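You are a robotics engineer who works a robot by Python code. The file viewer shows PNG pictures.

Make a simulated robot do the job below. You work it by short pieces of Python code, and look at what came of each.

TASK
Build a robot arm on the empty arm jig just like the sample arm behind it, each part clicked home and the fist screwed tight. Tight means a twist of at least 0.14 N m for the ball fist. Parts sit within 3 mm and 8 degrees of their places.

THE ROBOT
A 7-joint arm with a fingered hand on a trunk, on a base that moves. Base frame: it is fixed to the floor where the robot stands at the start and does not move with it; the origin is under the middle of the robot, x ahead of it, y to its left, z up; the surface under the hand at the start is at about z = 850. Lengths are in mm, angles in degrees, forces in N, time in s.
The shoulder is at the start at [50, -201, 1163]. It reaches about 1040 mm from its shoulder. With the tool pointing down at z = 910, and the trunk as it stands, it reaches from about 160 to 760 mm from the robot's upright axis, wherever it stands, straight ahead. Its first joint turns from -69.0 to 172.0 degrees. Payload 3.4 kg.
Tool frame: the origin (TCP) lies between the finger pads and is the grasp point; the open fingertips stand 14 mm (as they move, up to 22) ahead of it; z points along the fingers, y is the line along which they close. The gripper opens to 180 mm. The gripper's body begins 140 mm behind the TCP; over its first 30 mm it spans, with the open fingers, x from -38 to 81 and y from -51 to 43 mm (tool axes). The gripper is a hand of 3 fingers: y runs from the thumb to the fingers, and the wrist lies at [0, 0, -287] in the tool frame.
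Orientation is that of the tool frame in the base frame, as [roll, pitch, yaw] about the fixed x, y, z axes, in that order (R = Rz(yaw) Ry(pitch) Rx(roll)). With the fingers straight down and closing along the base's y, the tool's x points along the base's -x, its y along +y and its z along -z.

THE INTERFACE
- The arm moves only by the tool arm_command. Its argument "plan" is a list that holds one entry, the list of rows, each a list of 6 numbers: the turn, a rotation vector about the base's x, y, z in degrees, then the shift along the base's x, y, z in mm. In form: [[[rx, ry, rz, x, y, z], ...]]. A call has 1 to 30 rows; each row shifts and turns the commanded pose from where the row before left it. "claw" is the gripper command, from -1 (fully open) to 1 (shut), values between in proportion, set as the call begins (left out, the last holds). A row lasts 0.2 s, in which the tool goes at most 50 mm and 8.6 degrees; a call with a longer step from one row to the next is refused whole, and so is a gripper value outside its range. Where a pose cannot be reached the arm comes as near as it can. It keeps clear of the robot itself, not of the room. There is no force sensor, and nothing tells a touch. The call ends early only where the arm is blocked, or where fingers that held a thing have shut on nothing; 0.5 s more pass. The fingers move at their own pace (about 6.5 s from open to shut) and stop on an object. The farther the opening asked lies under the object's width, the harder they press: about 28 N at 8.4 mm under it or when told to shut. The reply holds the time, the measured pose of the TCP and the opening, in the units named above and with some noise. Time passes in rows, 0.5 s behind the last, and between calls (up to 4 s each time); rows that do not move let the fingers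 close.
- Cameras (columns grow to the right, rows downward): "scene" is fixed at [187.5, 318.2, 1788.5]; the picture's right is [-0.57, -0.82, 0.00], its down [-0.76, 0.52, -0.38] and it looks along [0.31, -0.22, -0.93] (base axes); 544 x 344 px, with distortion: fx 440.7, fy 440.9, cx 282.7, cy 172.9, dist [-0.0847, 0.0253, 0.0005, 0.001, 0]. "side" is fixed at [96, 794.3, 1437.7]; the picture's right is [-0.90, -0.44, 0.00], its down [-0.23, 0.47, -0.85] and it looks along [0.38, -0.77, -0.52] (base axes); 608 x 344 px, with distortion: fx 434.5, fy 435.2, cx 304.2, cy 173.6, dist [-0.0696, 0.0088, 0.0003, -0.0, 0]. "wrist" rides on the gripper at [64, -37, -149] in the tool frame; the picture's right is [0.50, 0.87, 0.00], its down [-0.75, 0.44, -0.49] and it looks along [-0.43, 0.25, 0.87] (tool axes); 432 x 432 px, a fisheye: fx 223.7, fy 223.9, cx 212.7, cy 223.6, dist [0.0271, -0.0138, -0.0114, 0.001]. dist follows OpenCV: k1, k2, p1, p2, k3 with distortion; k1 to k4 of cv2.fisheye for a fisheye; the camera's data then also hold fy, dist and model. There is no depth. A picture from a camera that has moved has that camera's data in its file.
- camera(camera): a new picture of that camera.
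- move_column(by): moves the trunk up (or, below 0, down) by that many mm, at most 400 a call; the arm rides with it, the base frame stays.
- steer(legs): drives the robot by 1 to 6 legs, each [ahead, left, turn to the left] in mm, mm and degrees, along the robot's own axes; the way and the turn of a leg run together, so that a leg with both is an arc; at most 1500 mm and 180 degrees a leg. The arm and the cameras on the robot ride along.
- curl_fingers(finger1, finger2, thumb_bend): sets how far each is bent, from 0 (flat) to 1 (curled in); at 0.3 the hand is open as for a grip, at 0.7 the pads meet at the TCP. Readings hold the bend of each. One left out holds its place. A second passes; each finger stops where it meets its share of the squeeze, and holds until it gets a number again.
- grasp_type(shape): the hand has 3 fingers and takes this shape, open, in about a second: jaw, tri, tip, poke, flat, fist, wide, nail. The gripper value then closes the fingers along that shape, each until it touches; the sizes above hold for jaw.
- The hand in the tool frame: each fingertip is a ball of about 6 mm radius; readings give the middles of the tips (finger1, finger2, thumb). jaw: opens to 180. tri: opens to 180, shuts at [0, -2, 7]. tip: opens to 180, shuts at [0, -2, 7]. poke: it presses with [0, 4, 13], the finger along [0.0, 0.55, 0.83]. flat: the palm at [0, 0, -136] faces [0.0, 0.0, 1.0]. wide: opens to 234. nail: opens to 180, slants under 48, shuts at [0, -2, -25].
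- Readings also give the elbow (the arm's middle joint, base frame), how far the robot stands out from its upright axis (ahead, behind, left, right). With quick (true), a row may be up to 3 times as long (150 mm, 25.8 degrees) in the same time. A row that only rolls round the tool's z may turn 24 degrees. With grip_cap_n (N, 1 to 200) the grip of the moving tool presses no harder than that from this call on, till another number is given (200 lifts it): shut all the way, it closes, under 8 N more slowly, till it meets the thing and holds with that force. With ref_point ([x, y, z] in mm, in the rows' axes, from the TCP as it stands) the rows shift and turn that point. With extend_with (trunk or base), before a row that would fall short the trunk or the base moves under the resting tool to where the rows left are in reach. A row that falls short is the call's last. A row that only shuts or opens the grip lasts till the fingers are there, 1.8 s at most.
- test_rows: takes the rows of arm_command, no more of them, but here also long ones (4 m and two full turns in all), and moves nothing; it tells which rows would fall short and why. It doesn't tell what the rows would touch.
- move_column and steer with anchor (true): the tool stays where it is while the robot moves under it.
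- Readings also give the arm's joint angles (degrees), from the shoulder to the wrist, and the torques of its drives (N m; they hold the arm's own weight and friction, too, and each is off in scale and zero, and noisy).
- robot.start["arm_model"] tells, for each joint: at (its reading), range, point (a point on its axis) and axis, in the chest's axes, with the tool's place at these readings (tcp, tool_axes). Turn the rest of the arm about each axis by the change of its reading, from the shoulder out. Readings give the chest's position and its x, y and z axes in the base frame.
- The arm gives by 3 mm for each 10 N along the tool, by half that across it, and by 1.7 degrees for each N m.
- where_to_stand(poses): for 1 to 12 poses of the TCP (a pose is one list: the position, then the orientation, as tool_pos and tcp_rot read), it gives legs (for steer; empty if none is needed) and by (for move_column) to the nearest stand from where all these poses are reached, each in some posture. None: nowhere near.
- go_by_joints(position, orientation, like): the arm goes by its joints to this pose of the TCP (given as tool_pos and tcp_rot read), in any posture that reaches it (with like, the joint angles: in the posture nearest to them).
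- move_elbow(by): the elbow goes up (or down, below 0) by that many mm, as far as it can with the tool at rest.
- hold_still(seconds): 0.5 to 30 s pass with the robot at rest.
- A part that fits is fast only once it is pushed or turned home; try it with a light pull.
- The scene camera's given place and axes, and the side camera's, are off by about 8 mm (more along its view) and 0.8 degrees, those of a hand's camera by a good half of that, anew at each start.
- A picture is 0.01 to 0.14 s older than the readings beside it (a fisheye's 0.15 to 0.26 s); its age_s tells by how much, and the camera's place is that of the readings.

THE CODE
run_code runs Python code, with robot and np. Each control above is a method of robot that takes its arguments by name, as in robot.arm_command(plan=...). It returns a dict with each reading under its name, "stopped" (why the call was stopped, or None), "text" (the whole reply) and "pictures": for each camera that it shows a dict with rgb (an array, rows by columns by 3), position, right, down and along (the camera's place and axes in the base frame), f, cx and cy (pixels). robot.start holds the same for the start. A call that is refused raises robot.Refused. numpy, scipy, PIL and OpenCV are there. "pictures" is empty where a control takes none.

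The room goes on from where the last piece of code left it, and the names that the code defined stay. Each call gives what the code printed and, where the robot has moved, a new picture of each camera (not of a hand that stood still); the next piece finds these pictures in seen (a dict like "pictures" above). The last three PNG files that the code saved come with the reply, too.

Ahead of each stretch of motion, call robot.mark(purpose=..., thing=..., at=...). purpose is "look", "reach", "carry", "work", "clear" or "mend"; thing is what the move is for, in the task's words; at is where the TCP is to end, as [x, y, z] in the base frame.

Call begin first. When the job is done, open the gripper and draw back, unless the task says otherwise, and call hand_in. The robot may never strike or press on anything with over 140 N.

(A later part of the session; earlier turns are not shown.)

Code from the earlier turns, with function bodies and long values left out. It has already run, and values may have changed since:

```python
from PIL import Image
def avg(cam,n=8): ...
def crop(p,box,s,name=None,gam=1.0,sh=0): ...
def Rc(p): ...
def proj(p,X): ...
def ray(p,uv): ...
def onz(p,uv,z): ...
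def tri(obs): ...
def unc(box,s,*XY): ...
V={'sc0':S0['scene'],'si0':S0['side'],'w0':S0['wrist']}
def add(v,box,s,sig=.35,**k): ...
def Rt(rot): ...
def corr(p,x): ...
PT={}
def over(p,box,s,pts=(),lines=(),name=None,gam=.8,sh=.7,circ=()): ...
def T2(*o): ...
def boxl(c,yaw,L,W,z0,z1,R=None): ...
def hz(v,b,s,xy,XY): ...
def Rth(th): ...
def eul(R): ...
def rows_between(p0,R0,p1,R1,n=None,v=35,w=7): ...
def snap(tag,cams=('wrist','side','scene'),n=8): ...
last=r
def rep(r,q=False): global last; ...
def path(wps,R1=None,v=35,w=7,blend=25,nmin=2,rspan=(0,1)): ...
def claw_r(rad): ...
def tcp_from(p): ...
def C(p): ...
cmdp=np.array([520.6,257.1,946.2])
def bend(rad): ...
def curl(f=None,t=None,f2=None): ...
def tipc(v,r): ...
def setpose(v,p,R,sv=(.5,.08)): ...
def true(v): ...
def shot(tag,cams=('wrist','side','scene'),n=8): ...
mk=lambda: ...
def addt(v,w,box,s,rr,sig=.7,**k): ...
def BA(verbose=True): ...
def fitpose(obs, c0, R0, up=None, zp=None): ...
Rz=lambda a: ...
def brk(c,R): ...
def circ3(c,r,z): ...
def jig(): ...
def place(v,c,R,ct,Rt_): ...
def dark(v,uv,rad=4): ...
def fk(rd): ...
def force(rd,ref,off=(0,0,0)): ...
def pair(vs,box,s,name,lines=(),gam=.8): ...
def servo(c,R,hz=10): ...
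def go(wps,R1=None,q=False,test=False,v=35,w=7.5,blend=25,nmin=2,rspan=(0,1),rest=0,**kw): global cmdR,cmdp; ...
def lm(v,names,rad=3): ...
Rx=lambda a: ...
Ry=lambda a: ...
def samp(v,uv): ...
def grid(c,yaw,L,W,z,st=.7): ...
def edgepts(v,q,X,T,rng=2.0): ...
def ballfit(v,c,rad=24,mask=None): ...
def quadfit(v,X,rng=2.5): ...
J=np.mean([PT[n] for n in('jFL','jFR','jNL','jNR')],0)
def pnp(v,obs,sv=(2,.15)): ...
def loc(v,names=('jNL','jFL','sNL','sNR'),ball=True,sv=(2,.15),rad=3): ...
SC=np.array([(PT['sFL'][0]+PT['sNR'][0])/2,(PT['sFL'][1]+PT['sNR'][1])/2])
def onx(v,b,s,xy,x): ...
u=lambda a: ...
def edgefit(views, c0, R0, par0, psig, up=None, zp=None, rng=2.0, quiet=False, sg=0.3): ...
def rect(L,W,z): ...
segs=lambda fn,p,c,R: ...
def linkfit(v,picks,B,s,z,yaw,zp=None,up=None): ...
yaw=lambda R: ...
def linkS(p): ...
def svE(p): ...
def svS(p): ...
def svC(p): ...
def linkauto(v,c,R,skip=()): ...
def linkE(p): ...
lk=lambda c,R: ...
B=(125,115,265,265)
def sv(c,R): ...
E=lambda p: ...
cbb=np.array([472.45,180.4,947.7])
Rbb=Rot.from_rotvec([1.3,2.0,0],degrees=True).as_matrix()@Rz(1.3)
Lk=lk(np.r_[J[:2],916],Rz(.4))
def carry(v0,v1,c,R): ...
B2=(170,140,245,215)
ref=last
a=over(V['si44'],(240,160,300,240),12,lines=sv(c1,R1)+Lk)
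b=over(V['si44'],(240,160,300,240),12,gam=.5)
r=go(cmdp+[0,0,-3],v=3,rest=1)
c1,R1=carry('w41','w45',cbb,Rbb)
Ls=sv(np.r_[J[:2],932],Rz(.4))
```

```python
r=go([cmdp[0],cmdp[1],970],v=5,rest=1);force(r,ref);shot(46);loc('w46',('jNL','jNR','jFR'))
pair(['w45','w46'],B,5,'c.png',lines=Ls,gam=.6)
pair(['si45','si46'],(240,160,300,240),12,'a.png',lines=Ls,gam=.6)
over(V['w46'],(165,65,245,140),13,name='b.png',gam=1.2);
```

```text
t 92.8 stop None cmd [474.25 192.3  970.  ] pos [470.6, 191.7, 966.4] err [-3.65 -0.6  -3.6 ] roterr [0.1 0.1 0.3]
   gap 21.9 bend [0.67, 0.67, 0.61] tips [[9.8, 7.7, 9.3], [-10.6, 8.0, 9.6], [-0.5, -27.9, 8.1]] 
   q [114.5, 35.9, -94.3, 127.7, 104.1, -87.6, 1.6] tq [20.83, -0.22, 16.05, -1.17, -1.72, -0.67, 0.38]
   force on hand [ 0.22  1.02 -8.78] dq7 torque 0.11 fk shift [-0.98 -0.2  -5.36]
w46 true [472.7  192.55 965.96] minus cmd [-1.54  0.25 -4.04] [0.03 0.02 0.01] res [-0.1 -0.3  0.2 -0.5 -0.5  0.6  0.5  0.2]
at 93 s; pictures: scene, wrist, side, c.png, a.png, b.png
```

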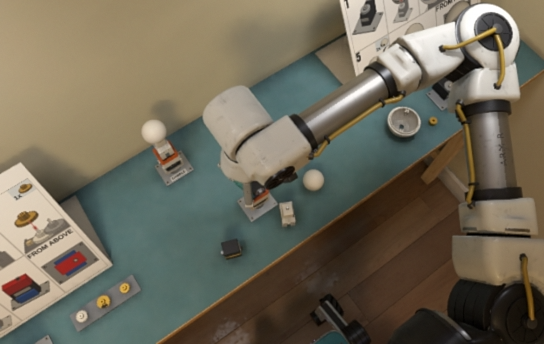

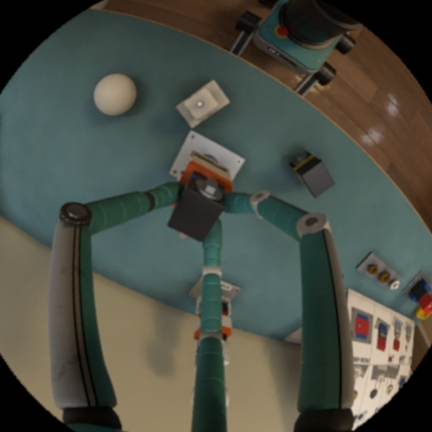

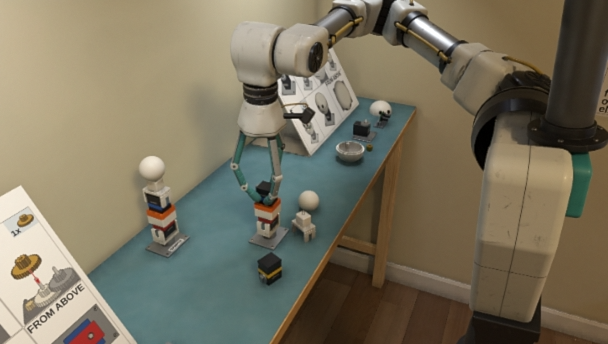

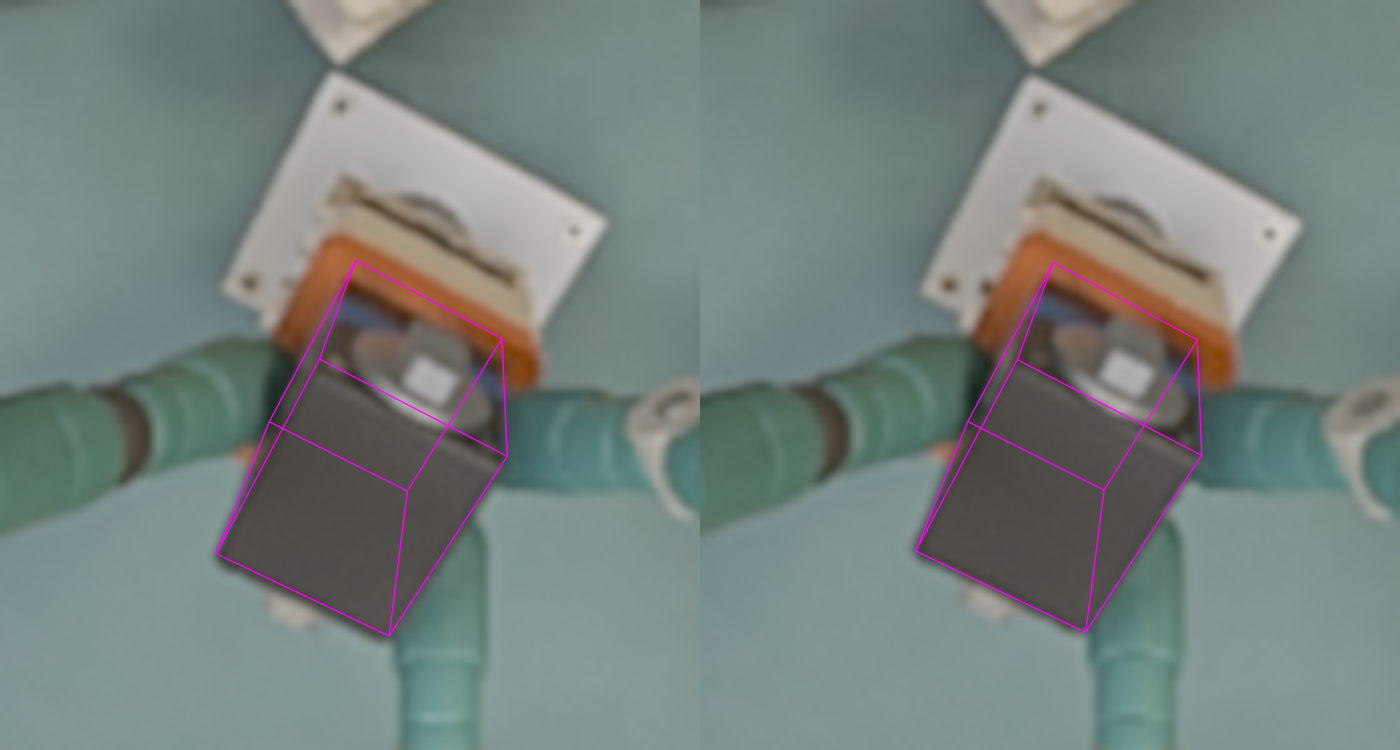

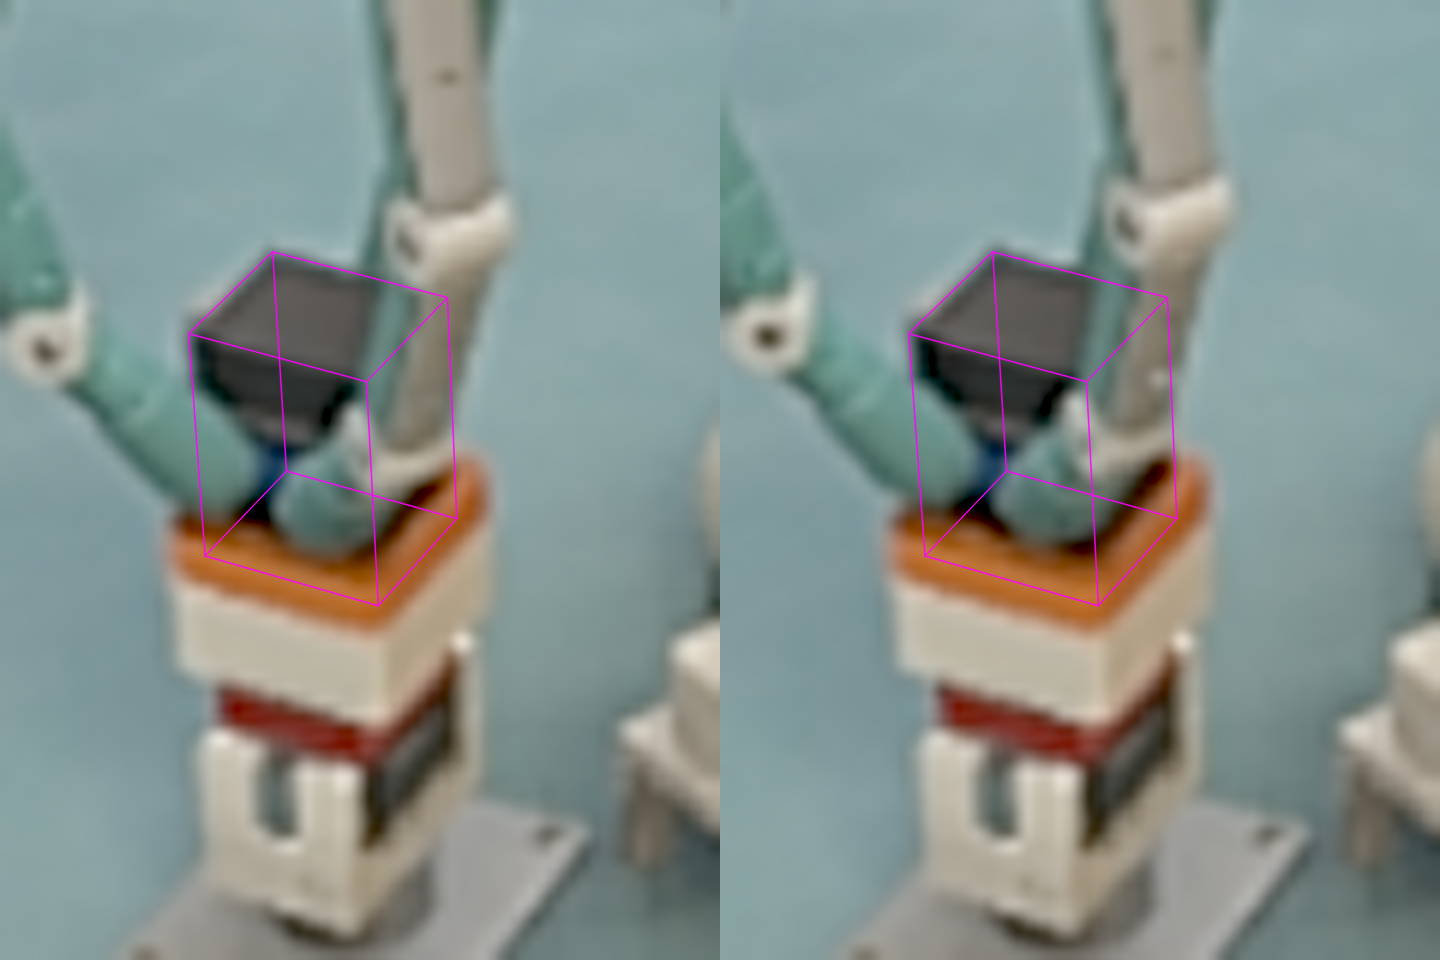

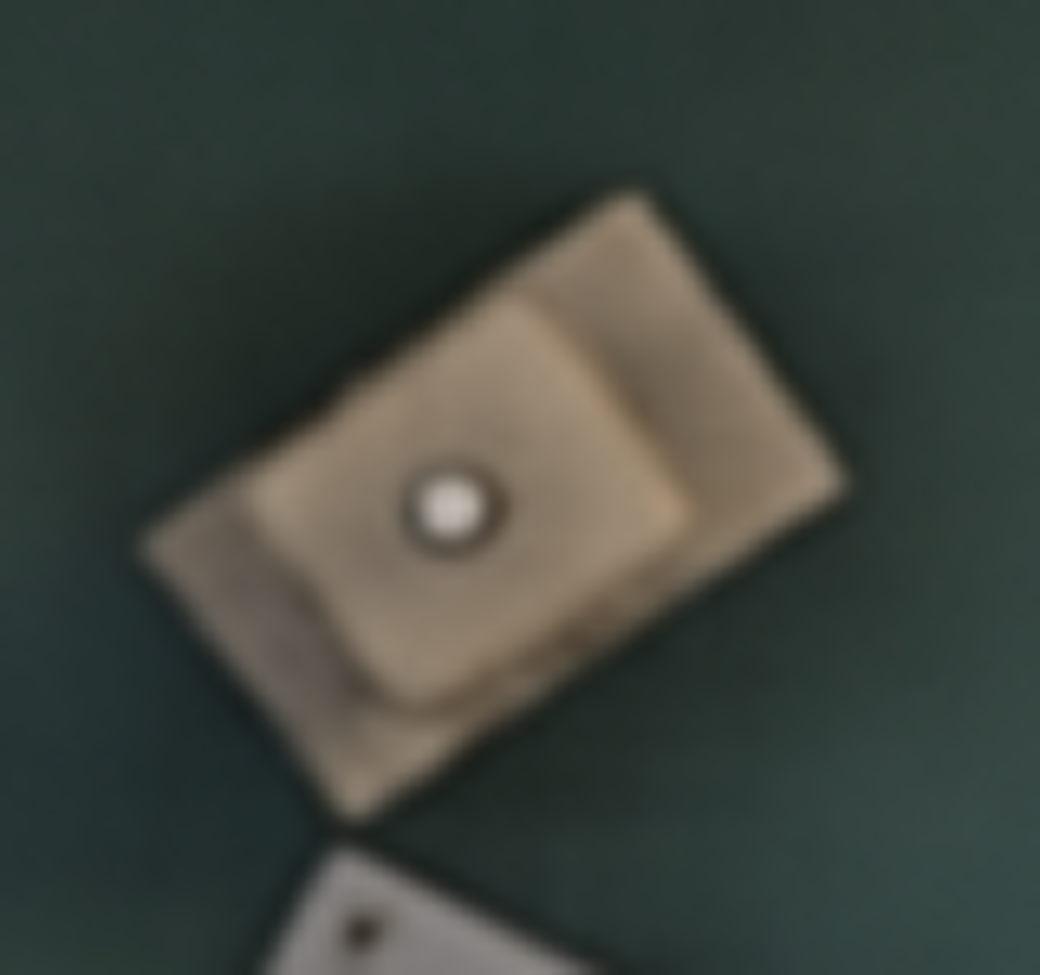

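```python
Bf=(165,65,245,140)
q=C(V['w46'])
pc=np.array([onz(q,x,879.5) for x in unc(Bf,13,(632,182),(856,484),(352,832),(133,545))]).reshape(-1,3)
cc=np.array([onz(q,x,903) for x in unc(Bf,13,(522,283),(700,525),(405,722),(240,480))]).reshape(-1,3)
for P_ in(pc,cc):
    d=np.roll(P_,-1,0)-P_;print(P_.mean(0),np.linalg.norm(d,axis=1),np.degrees(np.arctan2(d[:,1],d[:,0])))
print(onz(q,unc(Bf,13,(450,508))[0],912.3))
def fork(c,R,p=(23,14.2,28,13.7,11.5,52,61)):
    L=boxl(c,0,2*p[0],2*p[1],0,p[2],R)+boxl(c,0,2*p[3],2*p[4],p[2],p[5],R)+[np.array([c+R@[0,0,p[5]],c+R@[0,0,p[6]]])]
    return L
cf=np.r_[pc.mean(0)[:2],851];Rf=Rz(-27)
print([ (v,np.round(C(V[v])['position'])) for v in V if v[0]=='w'])
a=over(V['si46'],(282,190,332,250),14,lines=fork(cf,Rf));b=over(V['si46'],(282,190,332,250),14,gam=1.3)
Image.fromarray(np.hstack([a,b])).save('a.png')
a=over(V['si46'],(130,150,190,230),12,lines=fork(np.r_[SC,957],Rz(.4)));b=over(V['si46'],(130,150,190,230),12,gam=1.0)
Image.fromarray(np.hstack([a,b])).save('b.png')
```

```text
[412.1  145.53 879.5 ] [28.73 47.08 28.46 46.77] [  65.26  -25.04 -115.38  155.29]
[411.55 145.47 903.  ] [20.71 24.37 20.58 23.36] [  64.64  -26.22 -118.17  154.13]
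[[412.05 145.5  912.3 ]]
[('w0', array([ 461.,   -2., 1322.])), ('w1', array([ 461.,  242., 1321.])), ('w2', array([ 478.,  315., 1090.])), ('w3', array([ 475.,  316., 1035.])), ('w4', array([ 474.,  316., 1044.])), ('w5', array([ 508.,  306., 1023.])), ('w6', array([ 508.,  306., 1023.])), ('w7', array([ 411.,  175., 1060.])), ('w8', array([ 423.,  166., 1054.])), ('w9', array([ 422.,  166., 1046.])), ('w10', array([ 422.,  165., 1046.])), ('w11', array([ 423.,  166., 1039.])), ('w12', array([ 423.,  164., 1049.])), ('w13', array([ 423.,  164., 1052.])), ('w14', array([ 422.,  164., 1052.])), ('w15', array([ 426.,  369., 1065.])), ('w16', array([ 425.,  368., 1036.])), ('w17', array([ 425.,  368., 1036.])), ('w18', array([ 445.,  245., 1094.])), ('w19', array([ 445.,  246., 1092.])), ('w20', array([ 449.,  246., 1086.])), ('w21', array([ 450.,  247., 1080.])), ('w22', array([ 450.,  257., 1078.])), ('w23', array([ 451.,  257., 1079.])), ('w24', array([ 451.,  256., 1076.])), ('w25', array([ 452.,  256., 1060.])), ('w26', array([ 452.,  256., 1060.])), ('w27', array([ 452.,  256., 1062.])), ('w28', array([ 451.,  255., 1064.])), ('w29', array([ 495.,    5., 1047.])), ('w30', array([ 498.,    2., 1017.])), ('w31', array([ 451.,  249., 1100.])), ('w32', array([ 450.,  247., 1093.])), ('w33', array([ 451.,  247., 1091.])), ('w34', array([ 451.,  246., 1078.])), ('w35', array([ 451.,  247., 1077.])), ('w36', array([ 451.,  246., 1079.])), ('w37', array([ 450.,  247., 1081.])), ('w38', array([ 507.,  367., 1064.])), ('w39', array([ 507.,  367., 1031.])), ('w40', array([ 507.,  367., 1031.])), ('w41', array([ 408.,  153., 1128.])), ('w42', array([ 403.,  161., 1124.])), ('w43', array([ 403.,  160., 1115.])), ('w44', array([ 404.,  160., 1108.])), ('w45', array([ 404.,  161., 1107.])),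 ('w46', array([ 403.,  161., 1109.]))]
at 93 s; pictures: a.png, b.png
```

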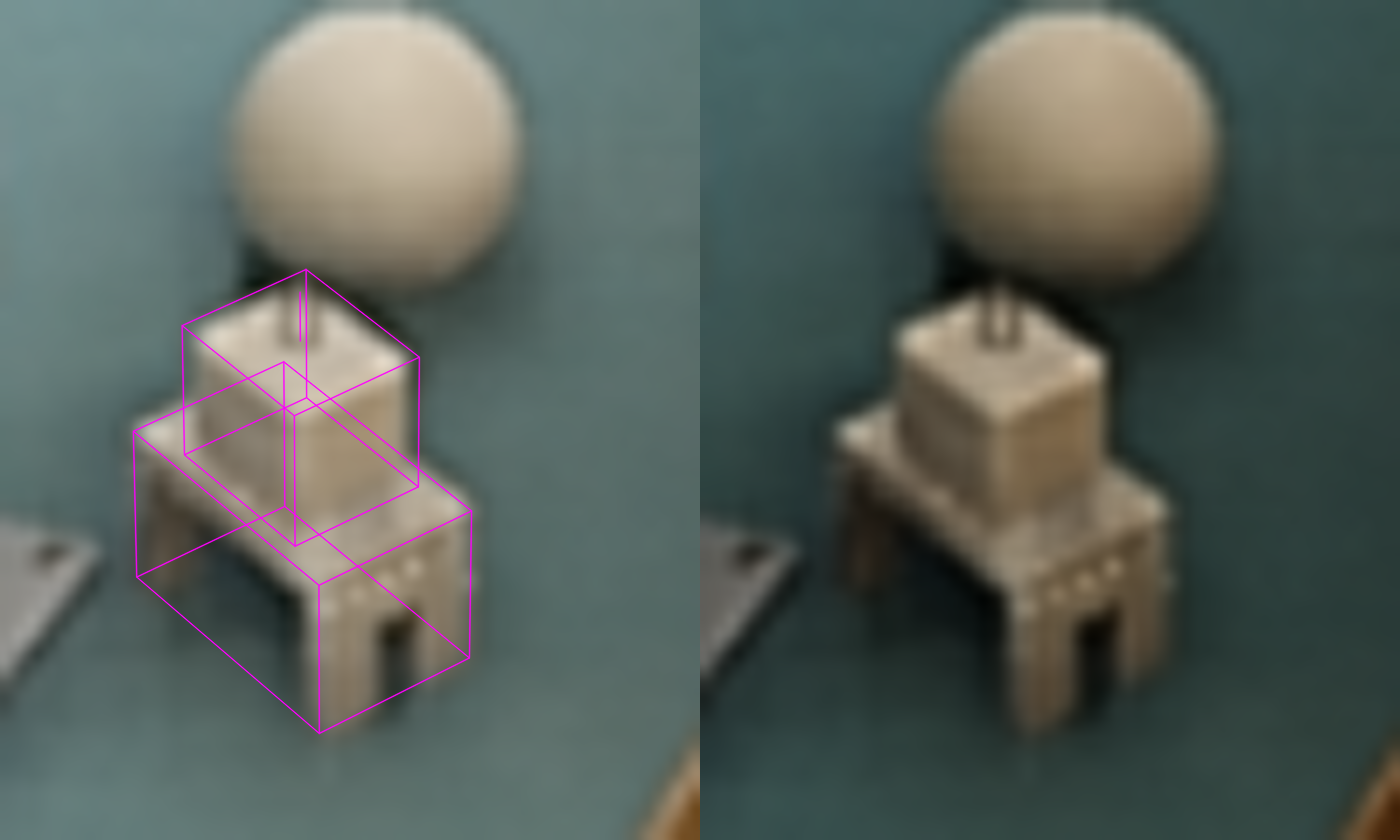

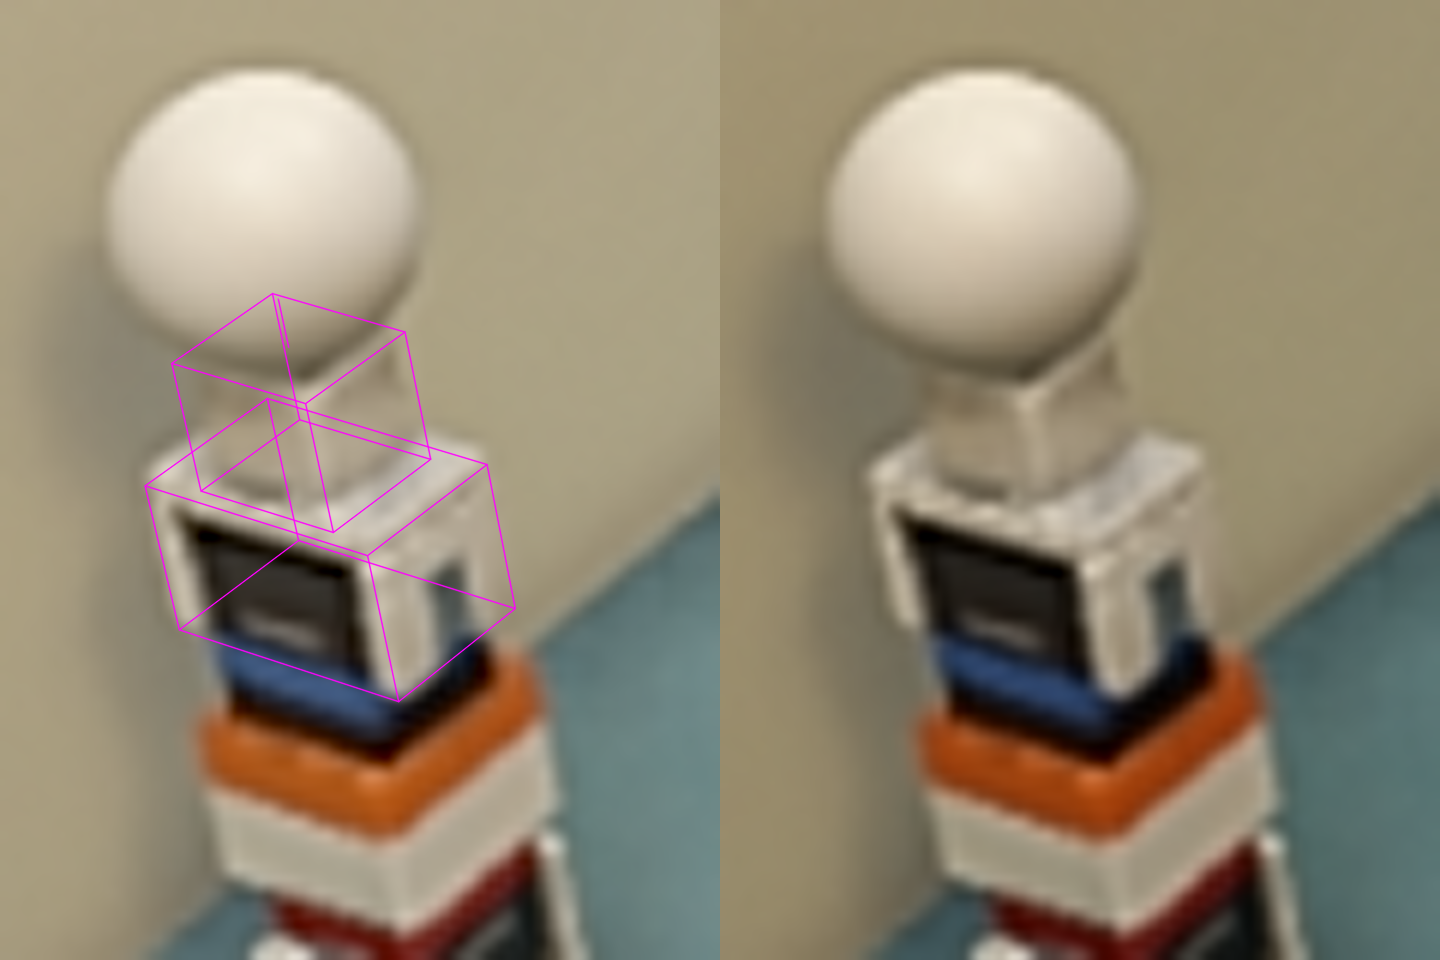

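```python
cf=np.array([412.1,145.5,851.]);Rf=Rz(-25)
FP=(23.4,14.3,28.5,12,10.5,51.5,61)
print(u(155))
gf=np.r_[cf[:2]+14*u(155)[:2],897.5];print(gf)
robot.mark(purpose='clear',thing='blue servo',at=[float(cmdp[0]),float(cmdp[1]),1005.])
r=curl(27,42)
robot.mark(purpose='reach',thing='white fork (forearm)',at=gf.tolist())
W=[[cmdp[0],cmdp[1],1012],[gf[0],gf[1],1012],[gf[0],gf[1],935]]
go(W,Rth(155),v=25,blend=20,rspan=(.13,.7),rest=1,test=True)
```

```text
[-0.91  0.42  0.  ]
[399.41 151.42 897.5 ]
t 93.9 stop None cmd [474.25 192.3  970.  ] pos [471.4, 190.5, 970.3] err [-2.85 -1.8   0.3 ] roterr [ 0.  -0.   0.4]
   gap 47.2 bend [0.6, 0.6, 0.54] tips [[24.8, 15.2, 7.8], [-24.9, 15.2, 7.0], [0.2, -42.5, 7.1]] 
   q [114.7, 35.7, -94.1, 127.4, 104.5, -87.9, 1.5] tq [17.3, -2.2, 13.3, -0.42, -0.77, 0.06, 0.34]
every row is in reach
fingertips at the last pose, as now bent (base frame): [[372.0, 134.0, 926.0], [393.0, 179.0, 927.0], [434.0, 133.0, 927.0]]
at 94 s; pictures: scene, wrist, side
```

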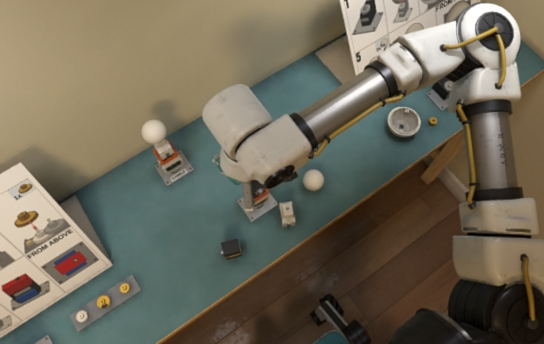

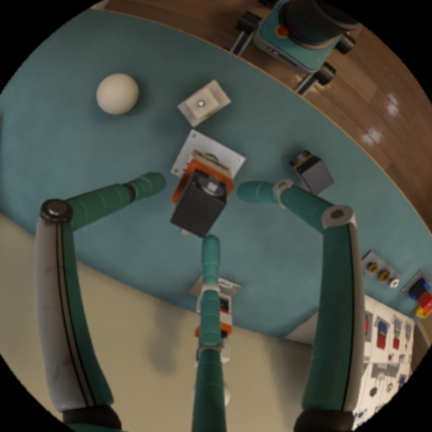

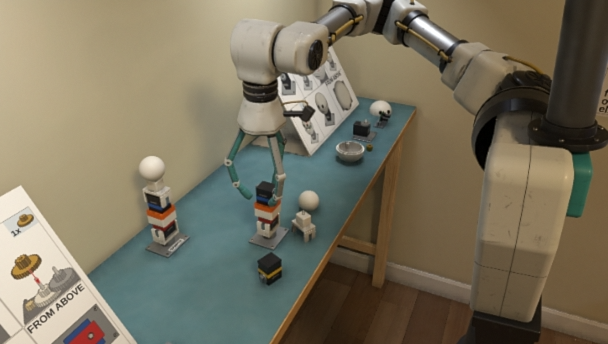

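```python
W=[[cmdp[0],cmdp[1],1014],[gf[0],gf[1],1014],[gf[0],gf[1],930]]
r=go(W,Rth(155),v=25,blend=20,rspan=(.15,.75),rest=1);shot(47)
over(V['w47'],(80,90,340,330),4,pts=mk(),lines=fork(cf,Rf,FP),name='a.png')
over(V['si47'],(230,130,350,260),7,name='b.png');
```

```text
t 97.7 stop None cmd [399.41 151.42 930.  ] pos [397.6, 151.3, 929.0] err [-1.81 -0.12 -1.  ] roterr [ 0.18 -0.08  0.2 ]
   gap 46.8 bend [0.6, 0.6, 0.54] tips [[24.9, 14.5, 7.1], [-24.9, 15.2, 7.0], [0.2, -42.5, 7.1]] 
   q [106.1, 45.8, -88.5, 142.3, 101.0, -89.8, -58.4] tq [14.82, -1.31, 12.21, 0.66, -0.86, 0.11, 0.36]
at 98 s; pictures: scene, wrist, side, a.png, b.png
```

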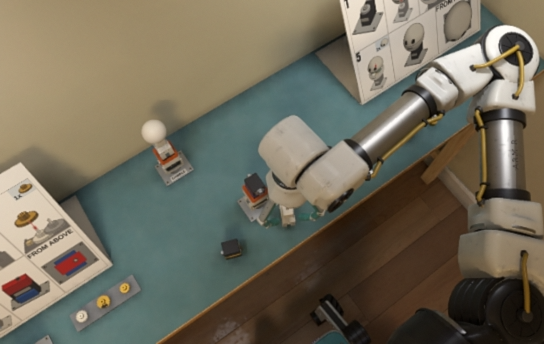

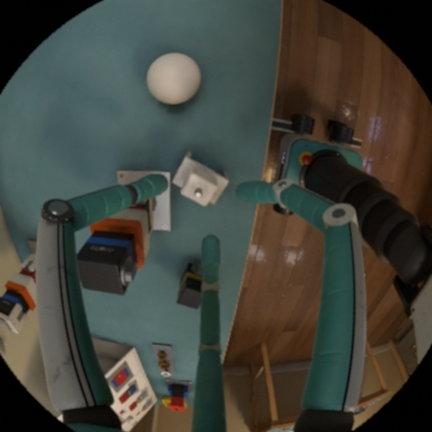

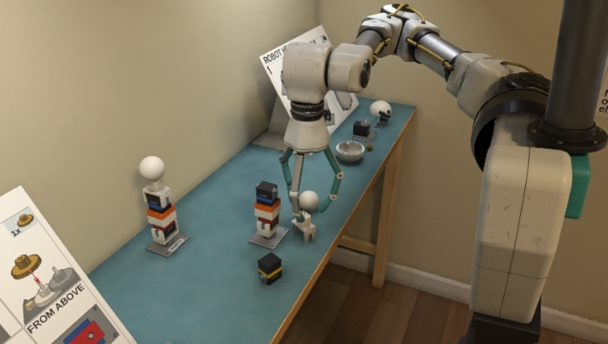

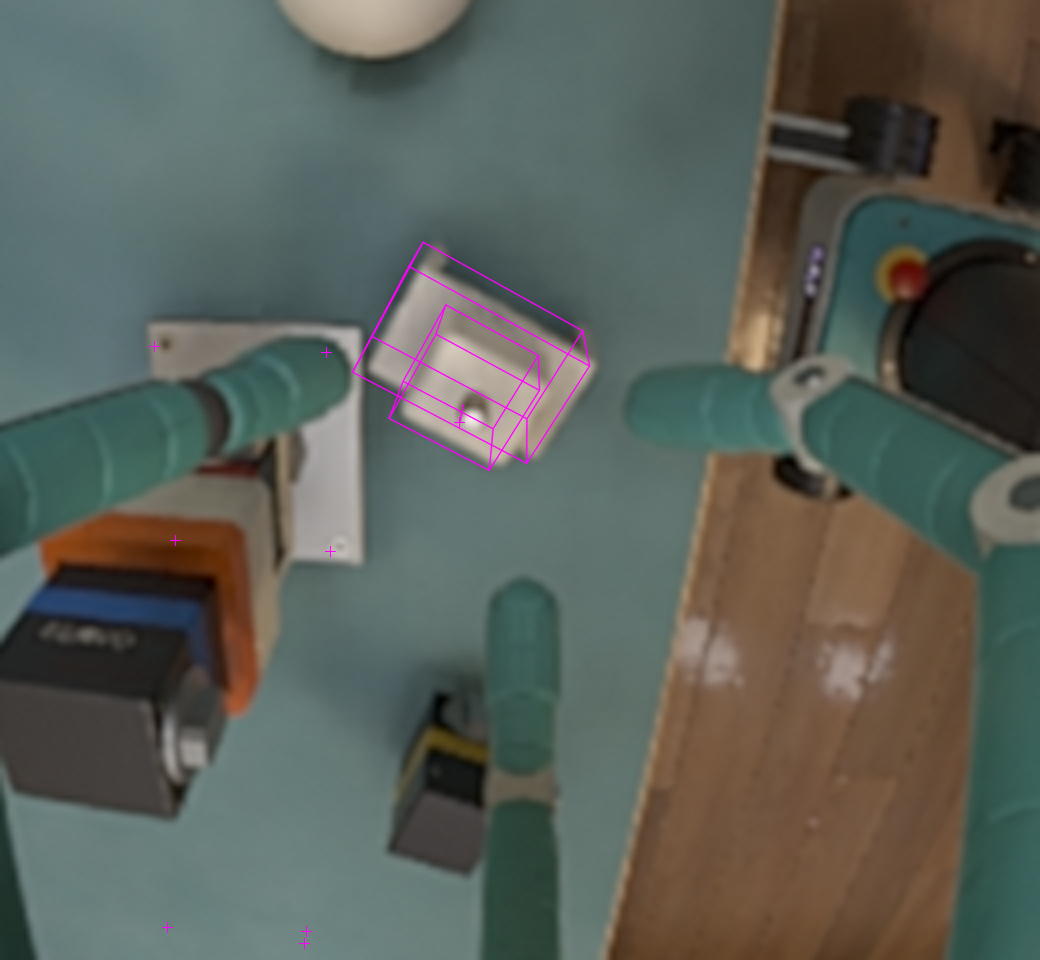

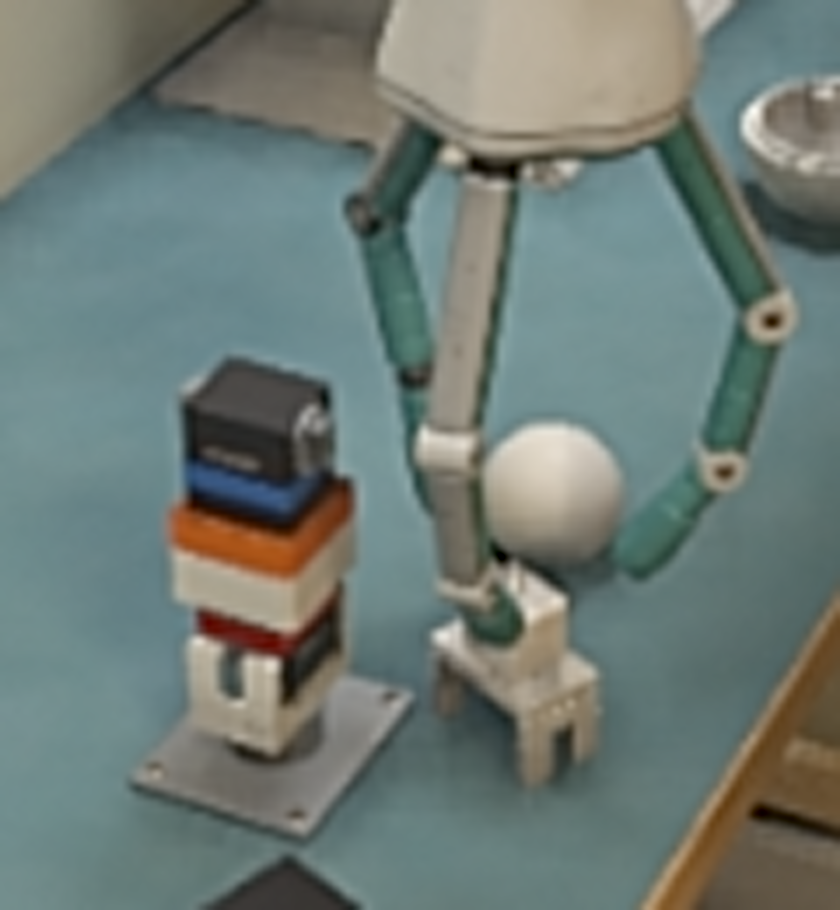

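```python
B3=(80,90,340,330)
o={'jFR':dark('w47',unc(B3,4,(166,343))[0],3),'jNL':unc(B3,4,(341,545))[0],'stud':unc(B3,4,(471,418))[0]}
pnp('w47',o);o['ball']=ballfit('w47',PT['ball'],23.3)[0];pnp('w47',o,(3,.15))
Ep=lambda p:rect(p[0],p[1],28.5)
Ep2=lambda p:[rect(p[0],p[1],28.5)[i] for i in (1,2,3)]+[rect(p[2],p[3],p[4])[0]]
cf1,Rf1,pf=edgefit({'w46':Ep,'w41':Ep,'w47':Ep2},cf,Rf,np.array([23.4,14.3,12,10.5,51.5]),np.array([1,1,1,1,1]),up=.2)
Bq=(165,140,240,215)
Image.fromarray(np.hstack([over(V['w47'],Bq,10,lines=fork(cf1,Rf1,FP),gam=1),over(V['w47'],Bq,10,gam=1.2)])).save('a.png')
Bq=(70,200,165,305)
Image.fromarray(np.hstack([over(V['w47'],Bq,8,lines=servo(np.r_[J[:2],932],Rz(.4),34)+Lk,gam=.6),over(V['w47'],Bq,8,gam=.6)])).save('b.png')
```

```text
w47 true [401.68 151.58 932.8 ] minus cmd [2.27 0.17 2.8 ] [ 0.17  0.   -0.23] res [ 0.8 -0.8 -0.9  1.1  0.2 -0.6]
w47 true [401.9  151.48 932.83] minus cmd [2.49 0.07 2.83] [ 0.15  0.07 -0.11] res [ 1.3 -1.1 -1.   1.4  0.7 -0.4 -0.5 -0. ]
pos [411.98 145.55 850.16] yaw -25.24 lean [ 0.01 -0.02] par [23.25 13.94 12.   11.06 51.71] sd [0.13 0.14 0.62 0.2  0.2  0.39] 
  edge res px [-0.09  0.11  0.2  -0.05  0.13  0.09  0.08 -0.15 -0.19 -0.25  0.18 -0.02] ok [10 10 10 10 10 10 10 10 10 10 10 10]
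at 98 s; pictures: a.png, b.png
```

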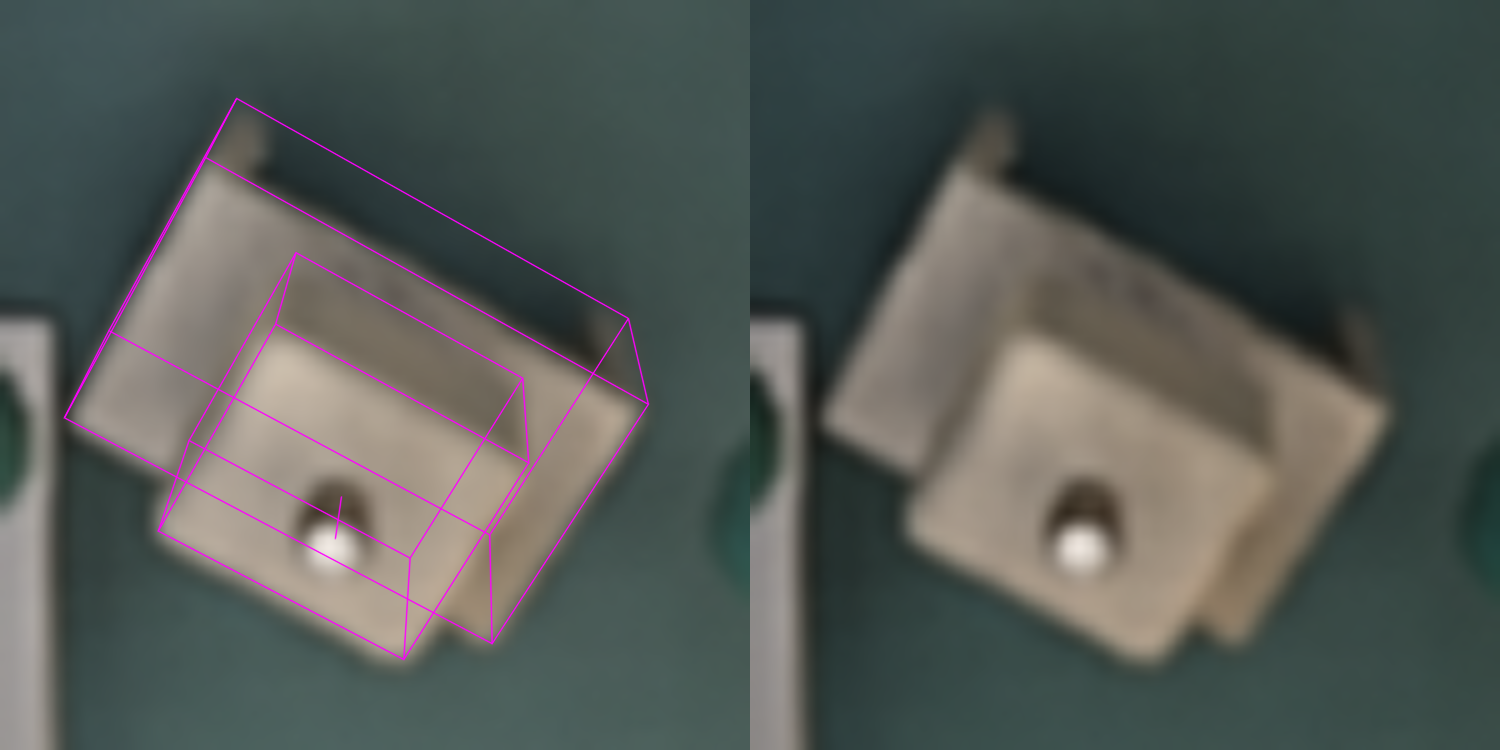

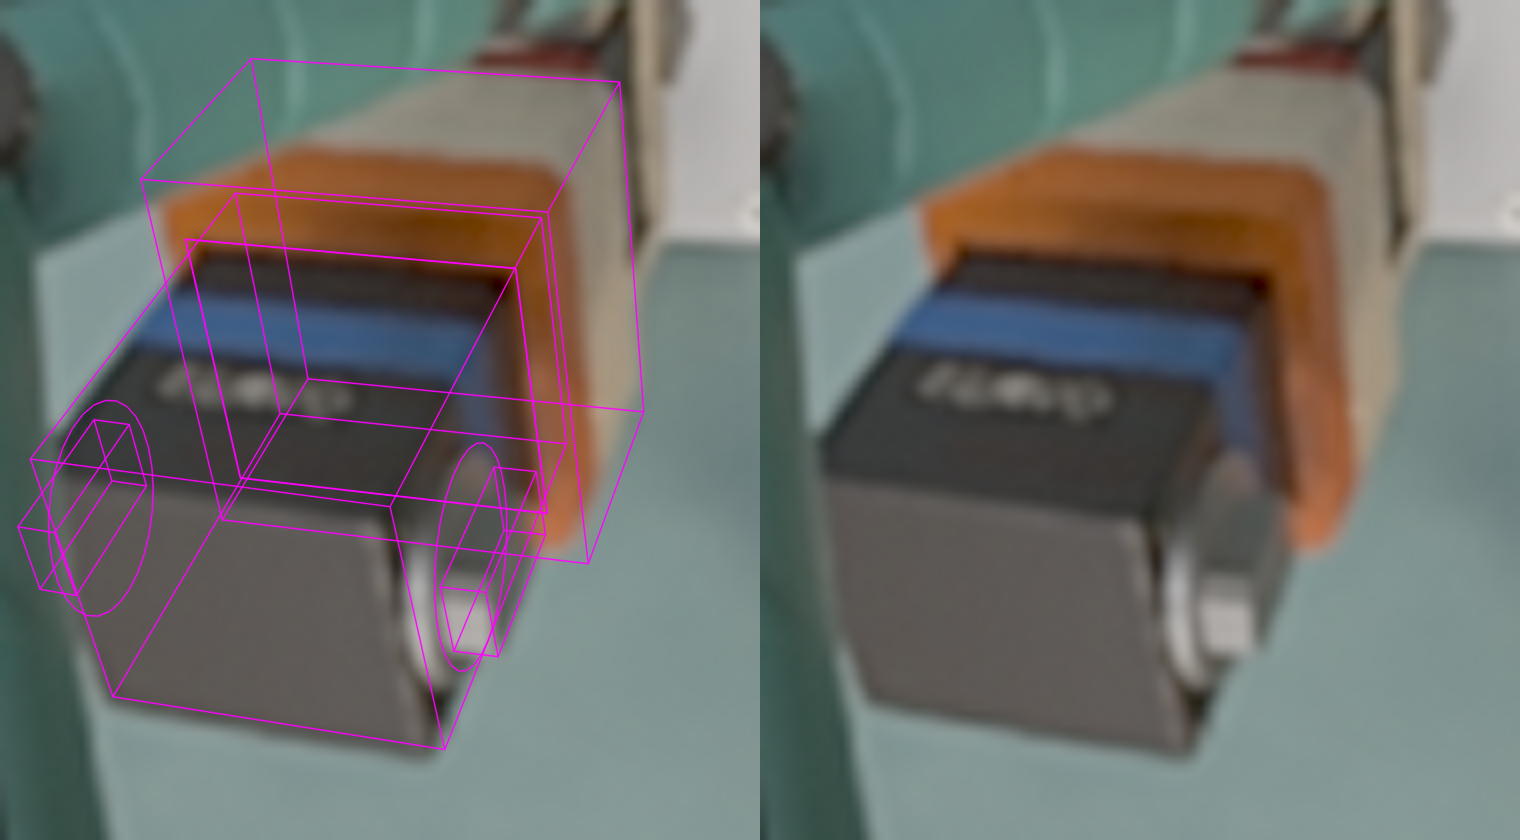

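```python
ref=last
Es=lambda p:rect(p[0],p[1],44.3)
Es47=lambda p:[rect(p[0],p[1],44.3)[i] for i in (0,1,2)]
cs,Rs,ps=edgefit({'w46':Es,'w44':Es,'w47':Es47},np.r_[474.5,183,932.3],Rz(.4),np.array([16.4,13.6]),np.array([.5,.5]),up=.3)
r=go([397.4,151.3,895.5],v=7,rest=1);force(r,ref);shot(48)
o={'stud':proj(C(V['w48']),PT['stud'])[0]}
over(V['w48'],(80,90,340,330),4,pts=mk(),lines=fork(cf1,Rf1,FP),name='a.png')
over(V['si48'],(230,130,350,260),7,name='b.png');
```

```text
pos [474.04 182.16 933.89] yaw -0.36 lean [-0.07  0.08] par [16.57 13.89] sd [0.26 0.26 0.2  0.29 0.3  0.44] 
  edge res px [ 0.01 -0.16 -0.11  0.26 -0.1   0.25  0.01 -0.27  0.08 -0.13  0.06] ok [10  8  4 10 10  9  6 10 10  8 10]
t 99.6 stop None cmd [397.4 151.3 895.5] pos [393.4, 149.5, 894.6] err [-4.  -1.8 -0.9] roterr [ 0.18 -0.08  0.  ]
   gap 46.8 bend [0.6, 0.6, 0.54] tips [[24.9, 14.5, 7.1], [-24.9, 15.2, 7.0], [0.2, -42.5, 7.1]] 
   q [102.5, 46.3, -92.4, 143.9, 94.5, -87.8, -57.5] tq [14.74, -1.06, 12.37, 1.53, -0.87, 0.1, 0.27]
   force on hand [ 0.45  0.08 -0.85] dq7 torque -0.09 fk shift [ -4.47  -2.11 -36.3 ]
at 100 s; pictures: scene, wrist, side, a.png, b.png
```

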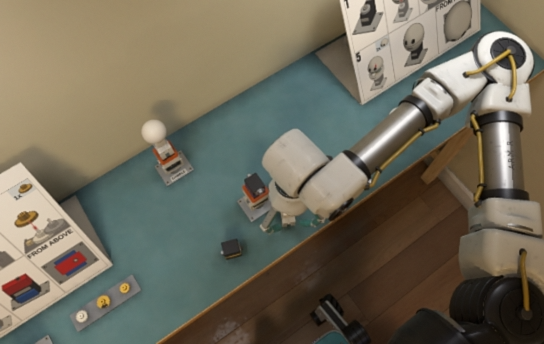

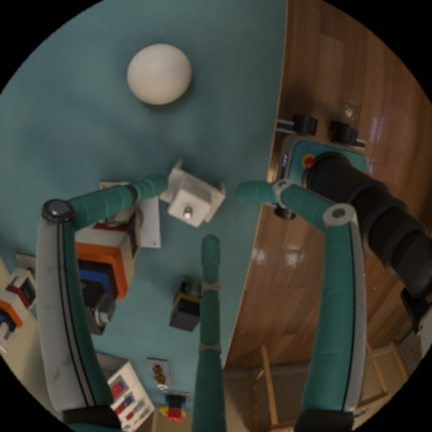

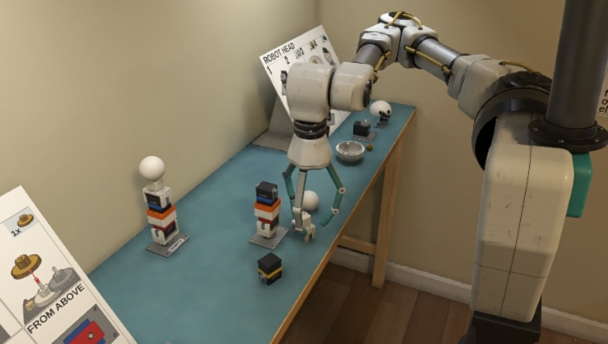

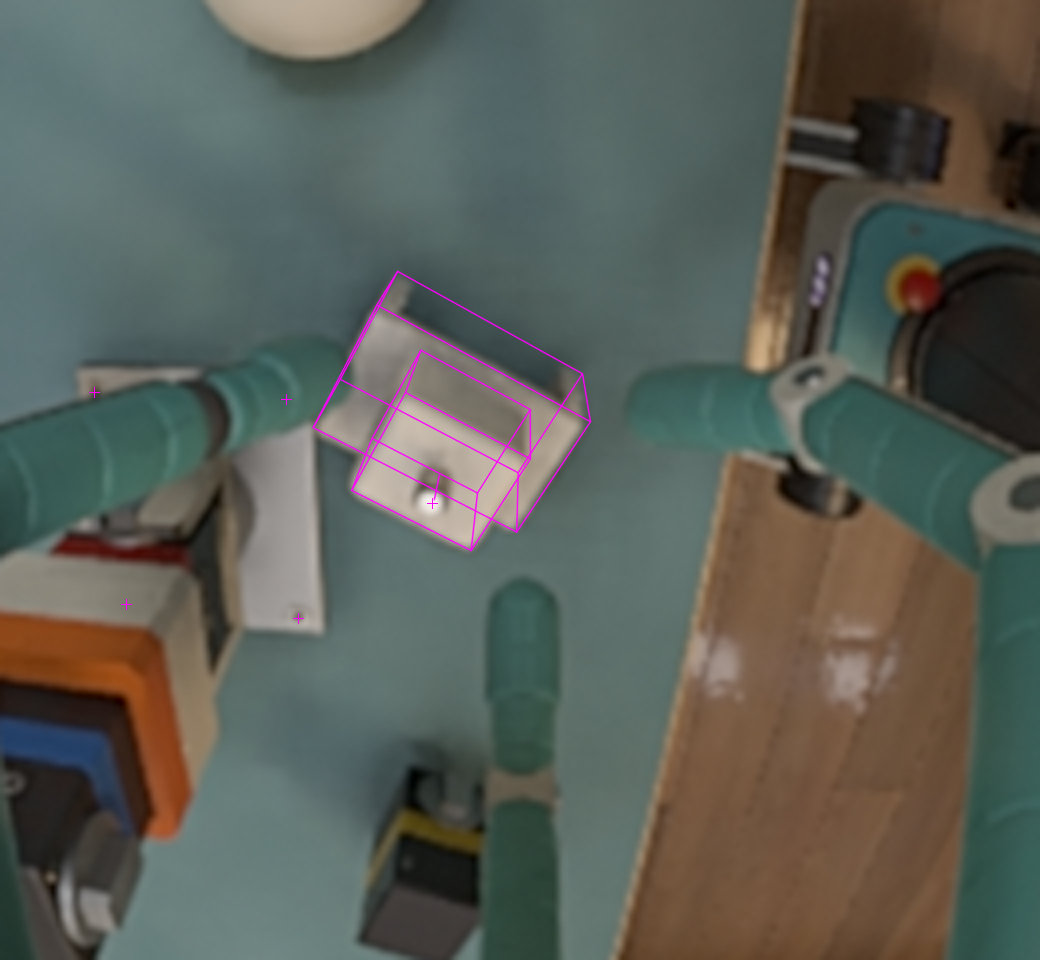

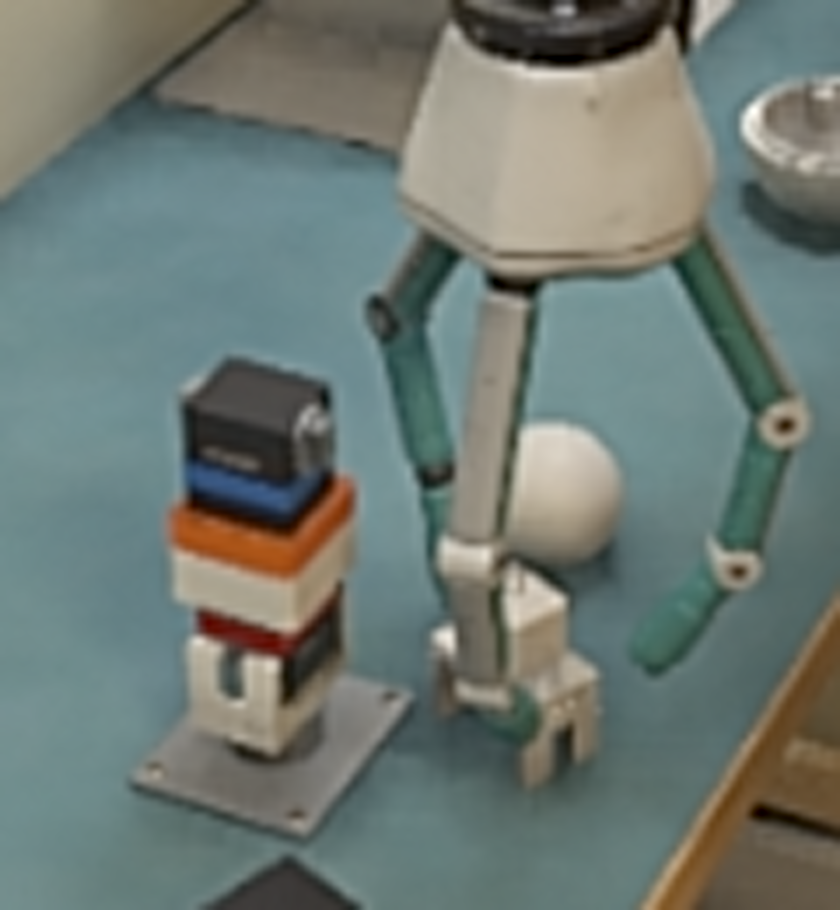

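```python
o={'jNL':unc(B3,4,(299,613))[0],'stud':unc(B3,4,(431,502))[0]}
o['ball']=ballfit('w48',PT['ball'],23.3)[0];pnp('w48',o,(3,.15))
a,b=true('w48');print('fork plate centre in tool',b.T@(cf1+[0,0,28.7]-a))
tp=[(a+b@t,6) for t in np.array(last['fingertips'])]
over(V['si48'],(280,195,340,250),14,circ=tp,lines=fork(cf1,Rf1,FP),name='b.png');
over(V['w48'],(140,150,270,260),8,circ=tp,lines=fork(cf1,Rf1,FP),name='a.png');
```

```text
w48 true [396.86 150.62 898.42] minus cmd [-0.54 -0.68  2.92] [ 0.22 -0.02 -0.1 ] res [-0.3  0.7 -0.4 -1.8  0.3  0.1]
fork plate centre in tool [ -1.75 -15.87  19.55]
at 100 s; pictures: b.png, a.png
```

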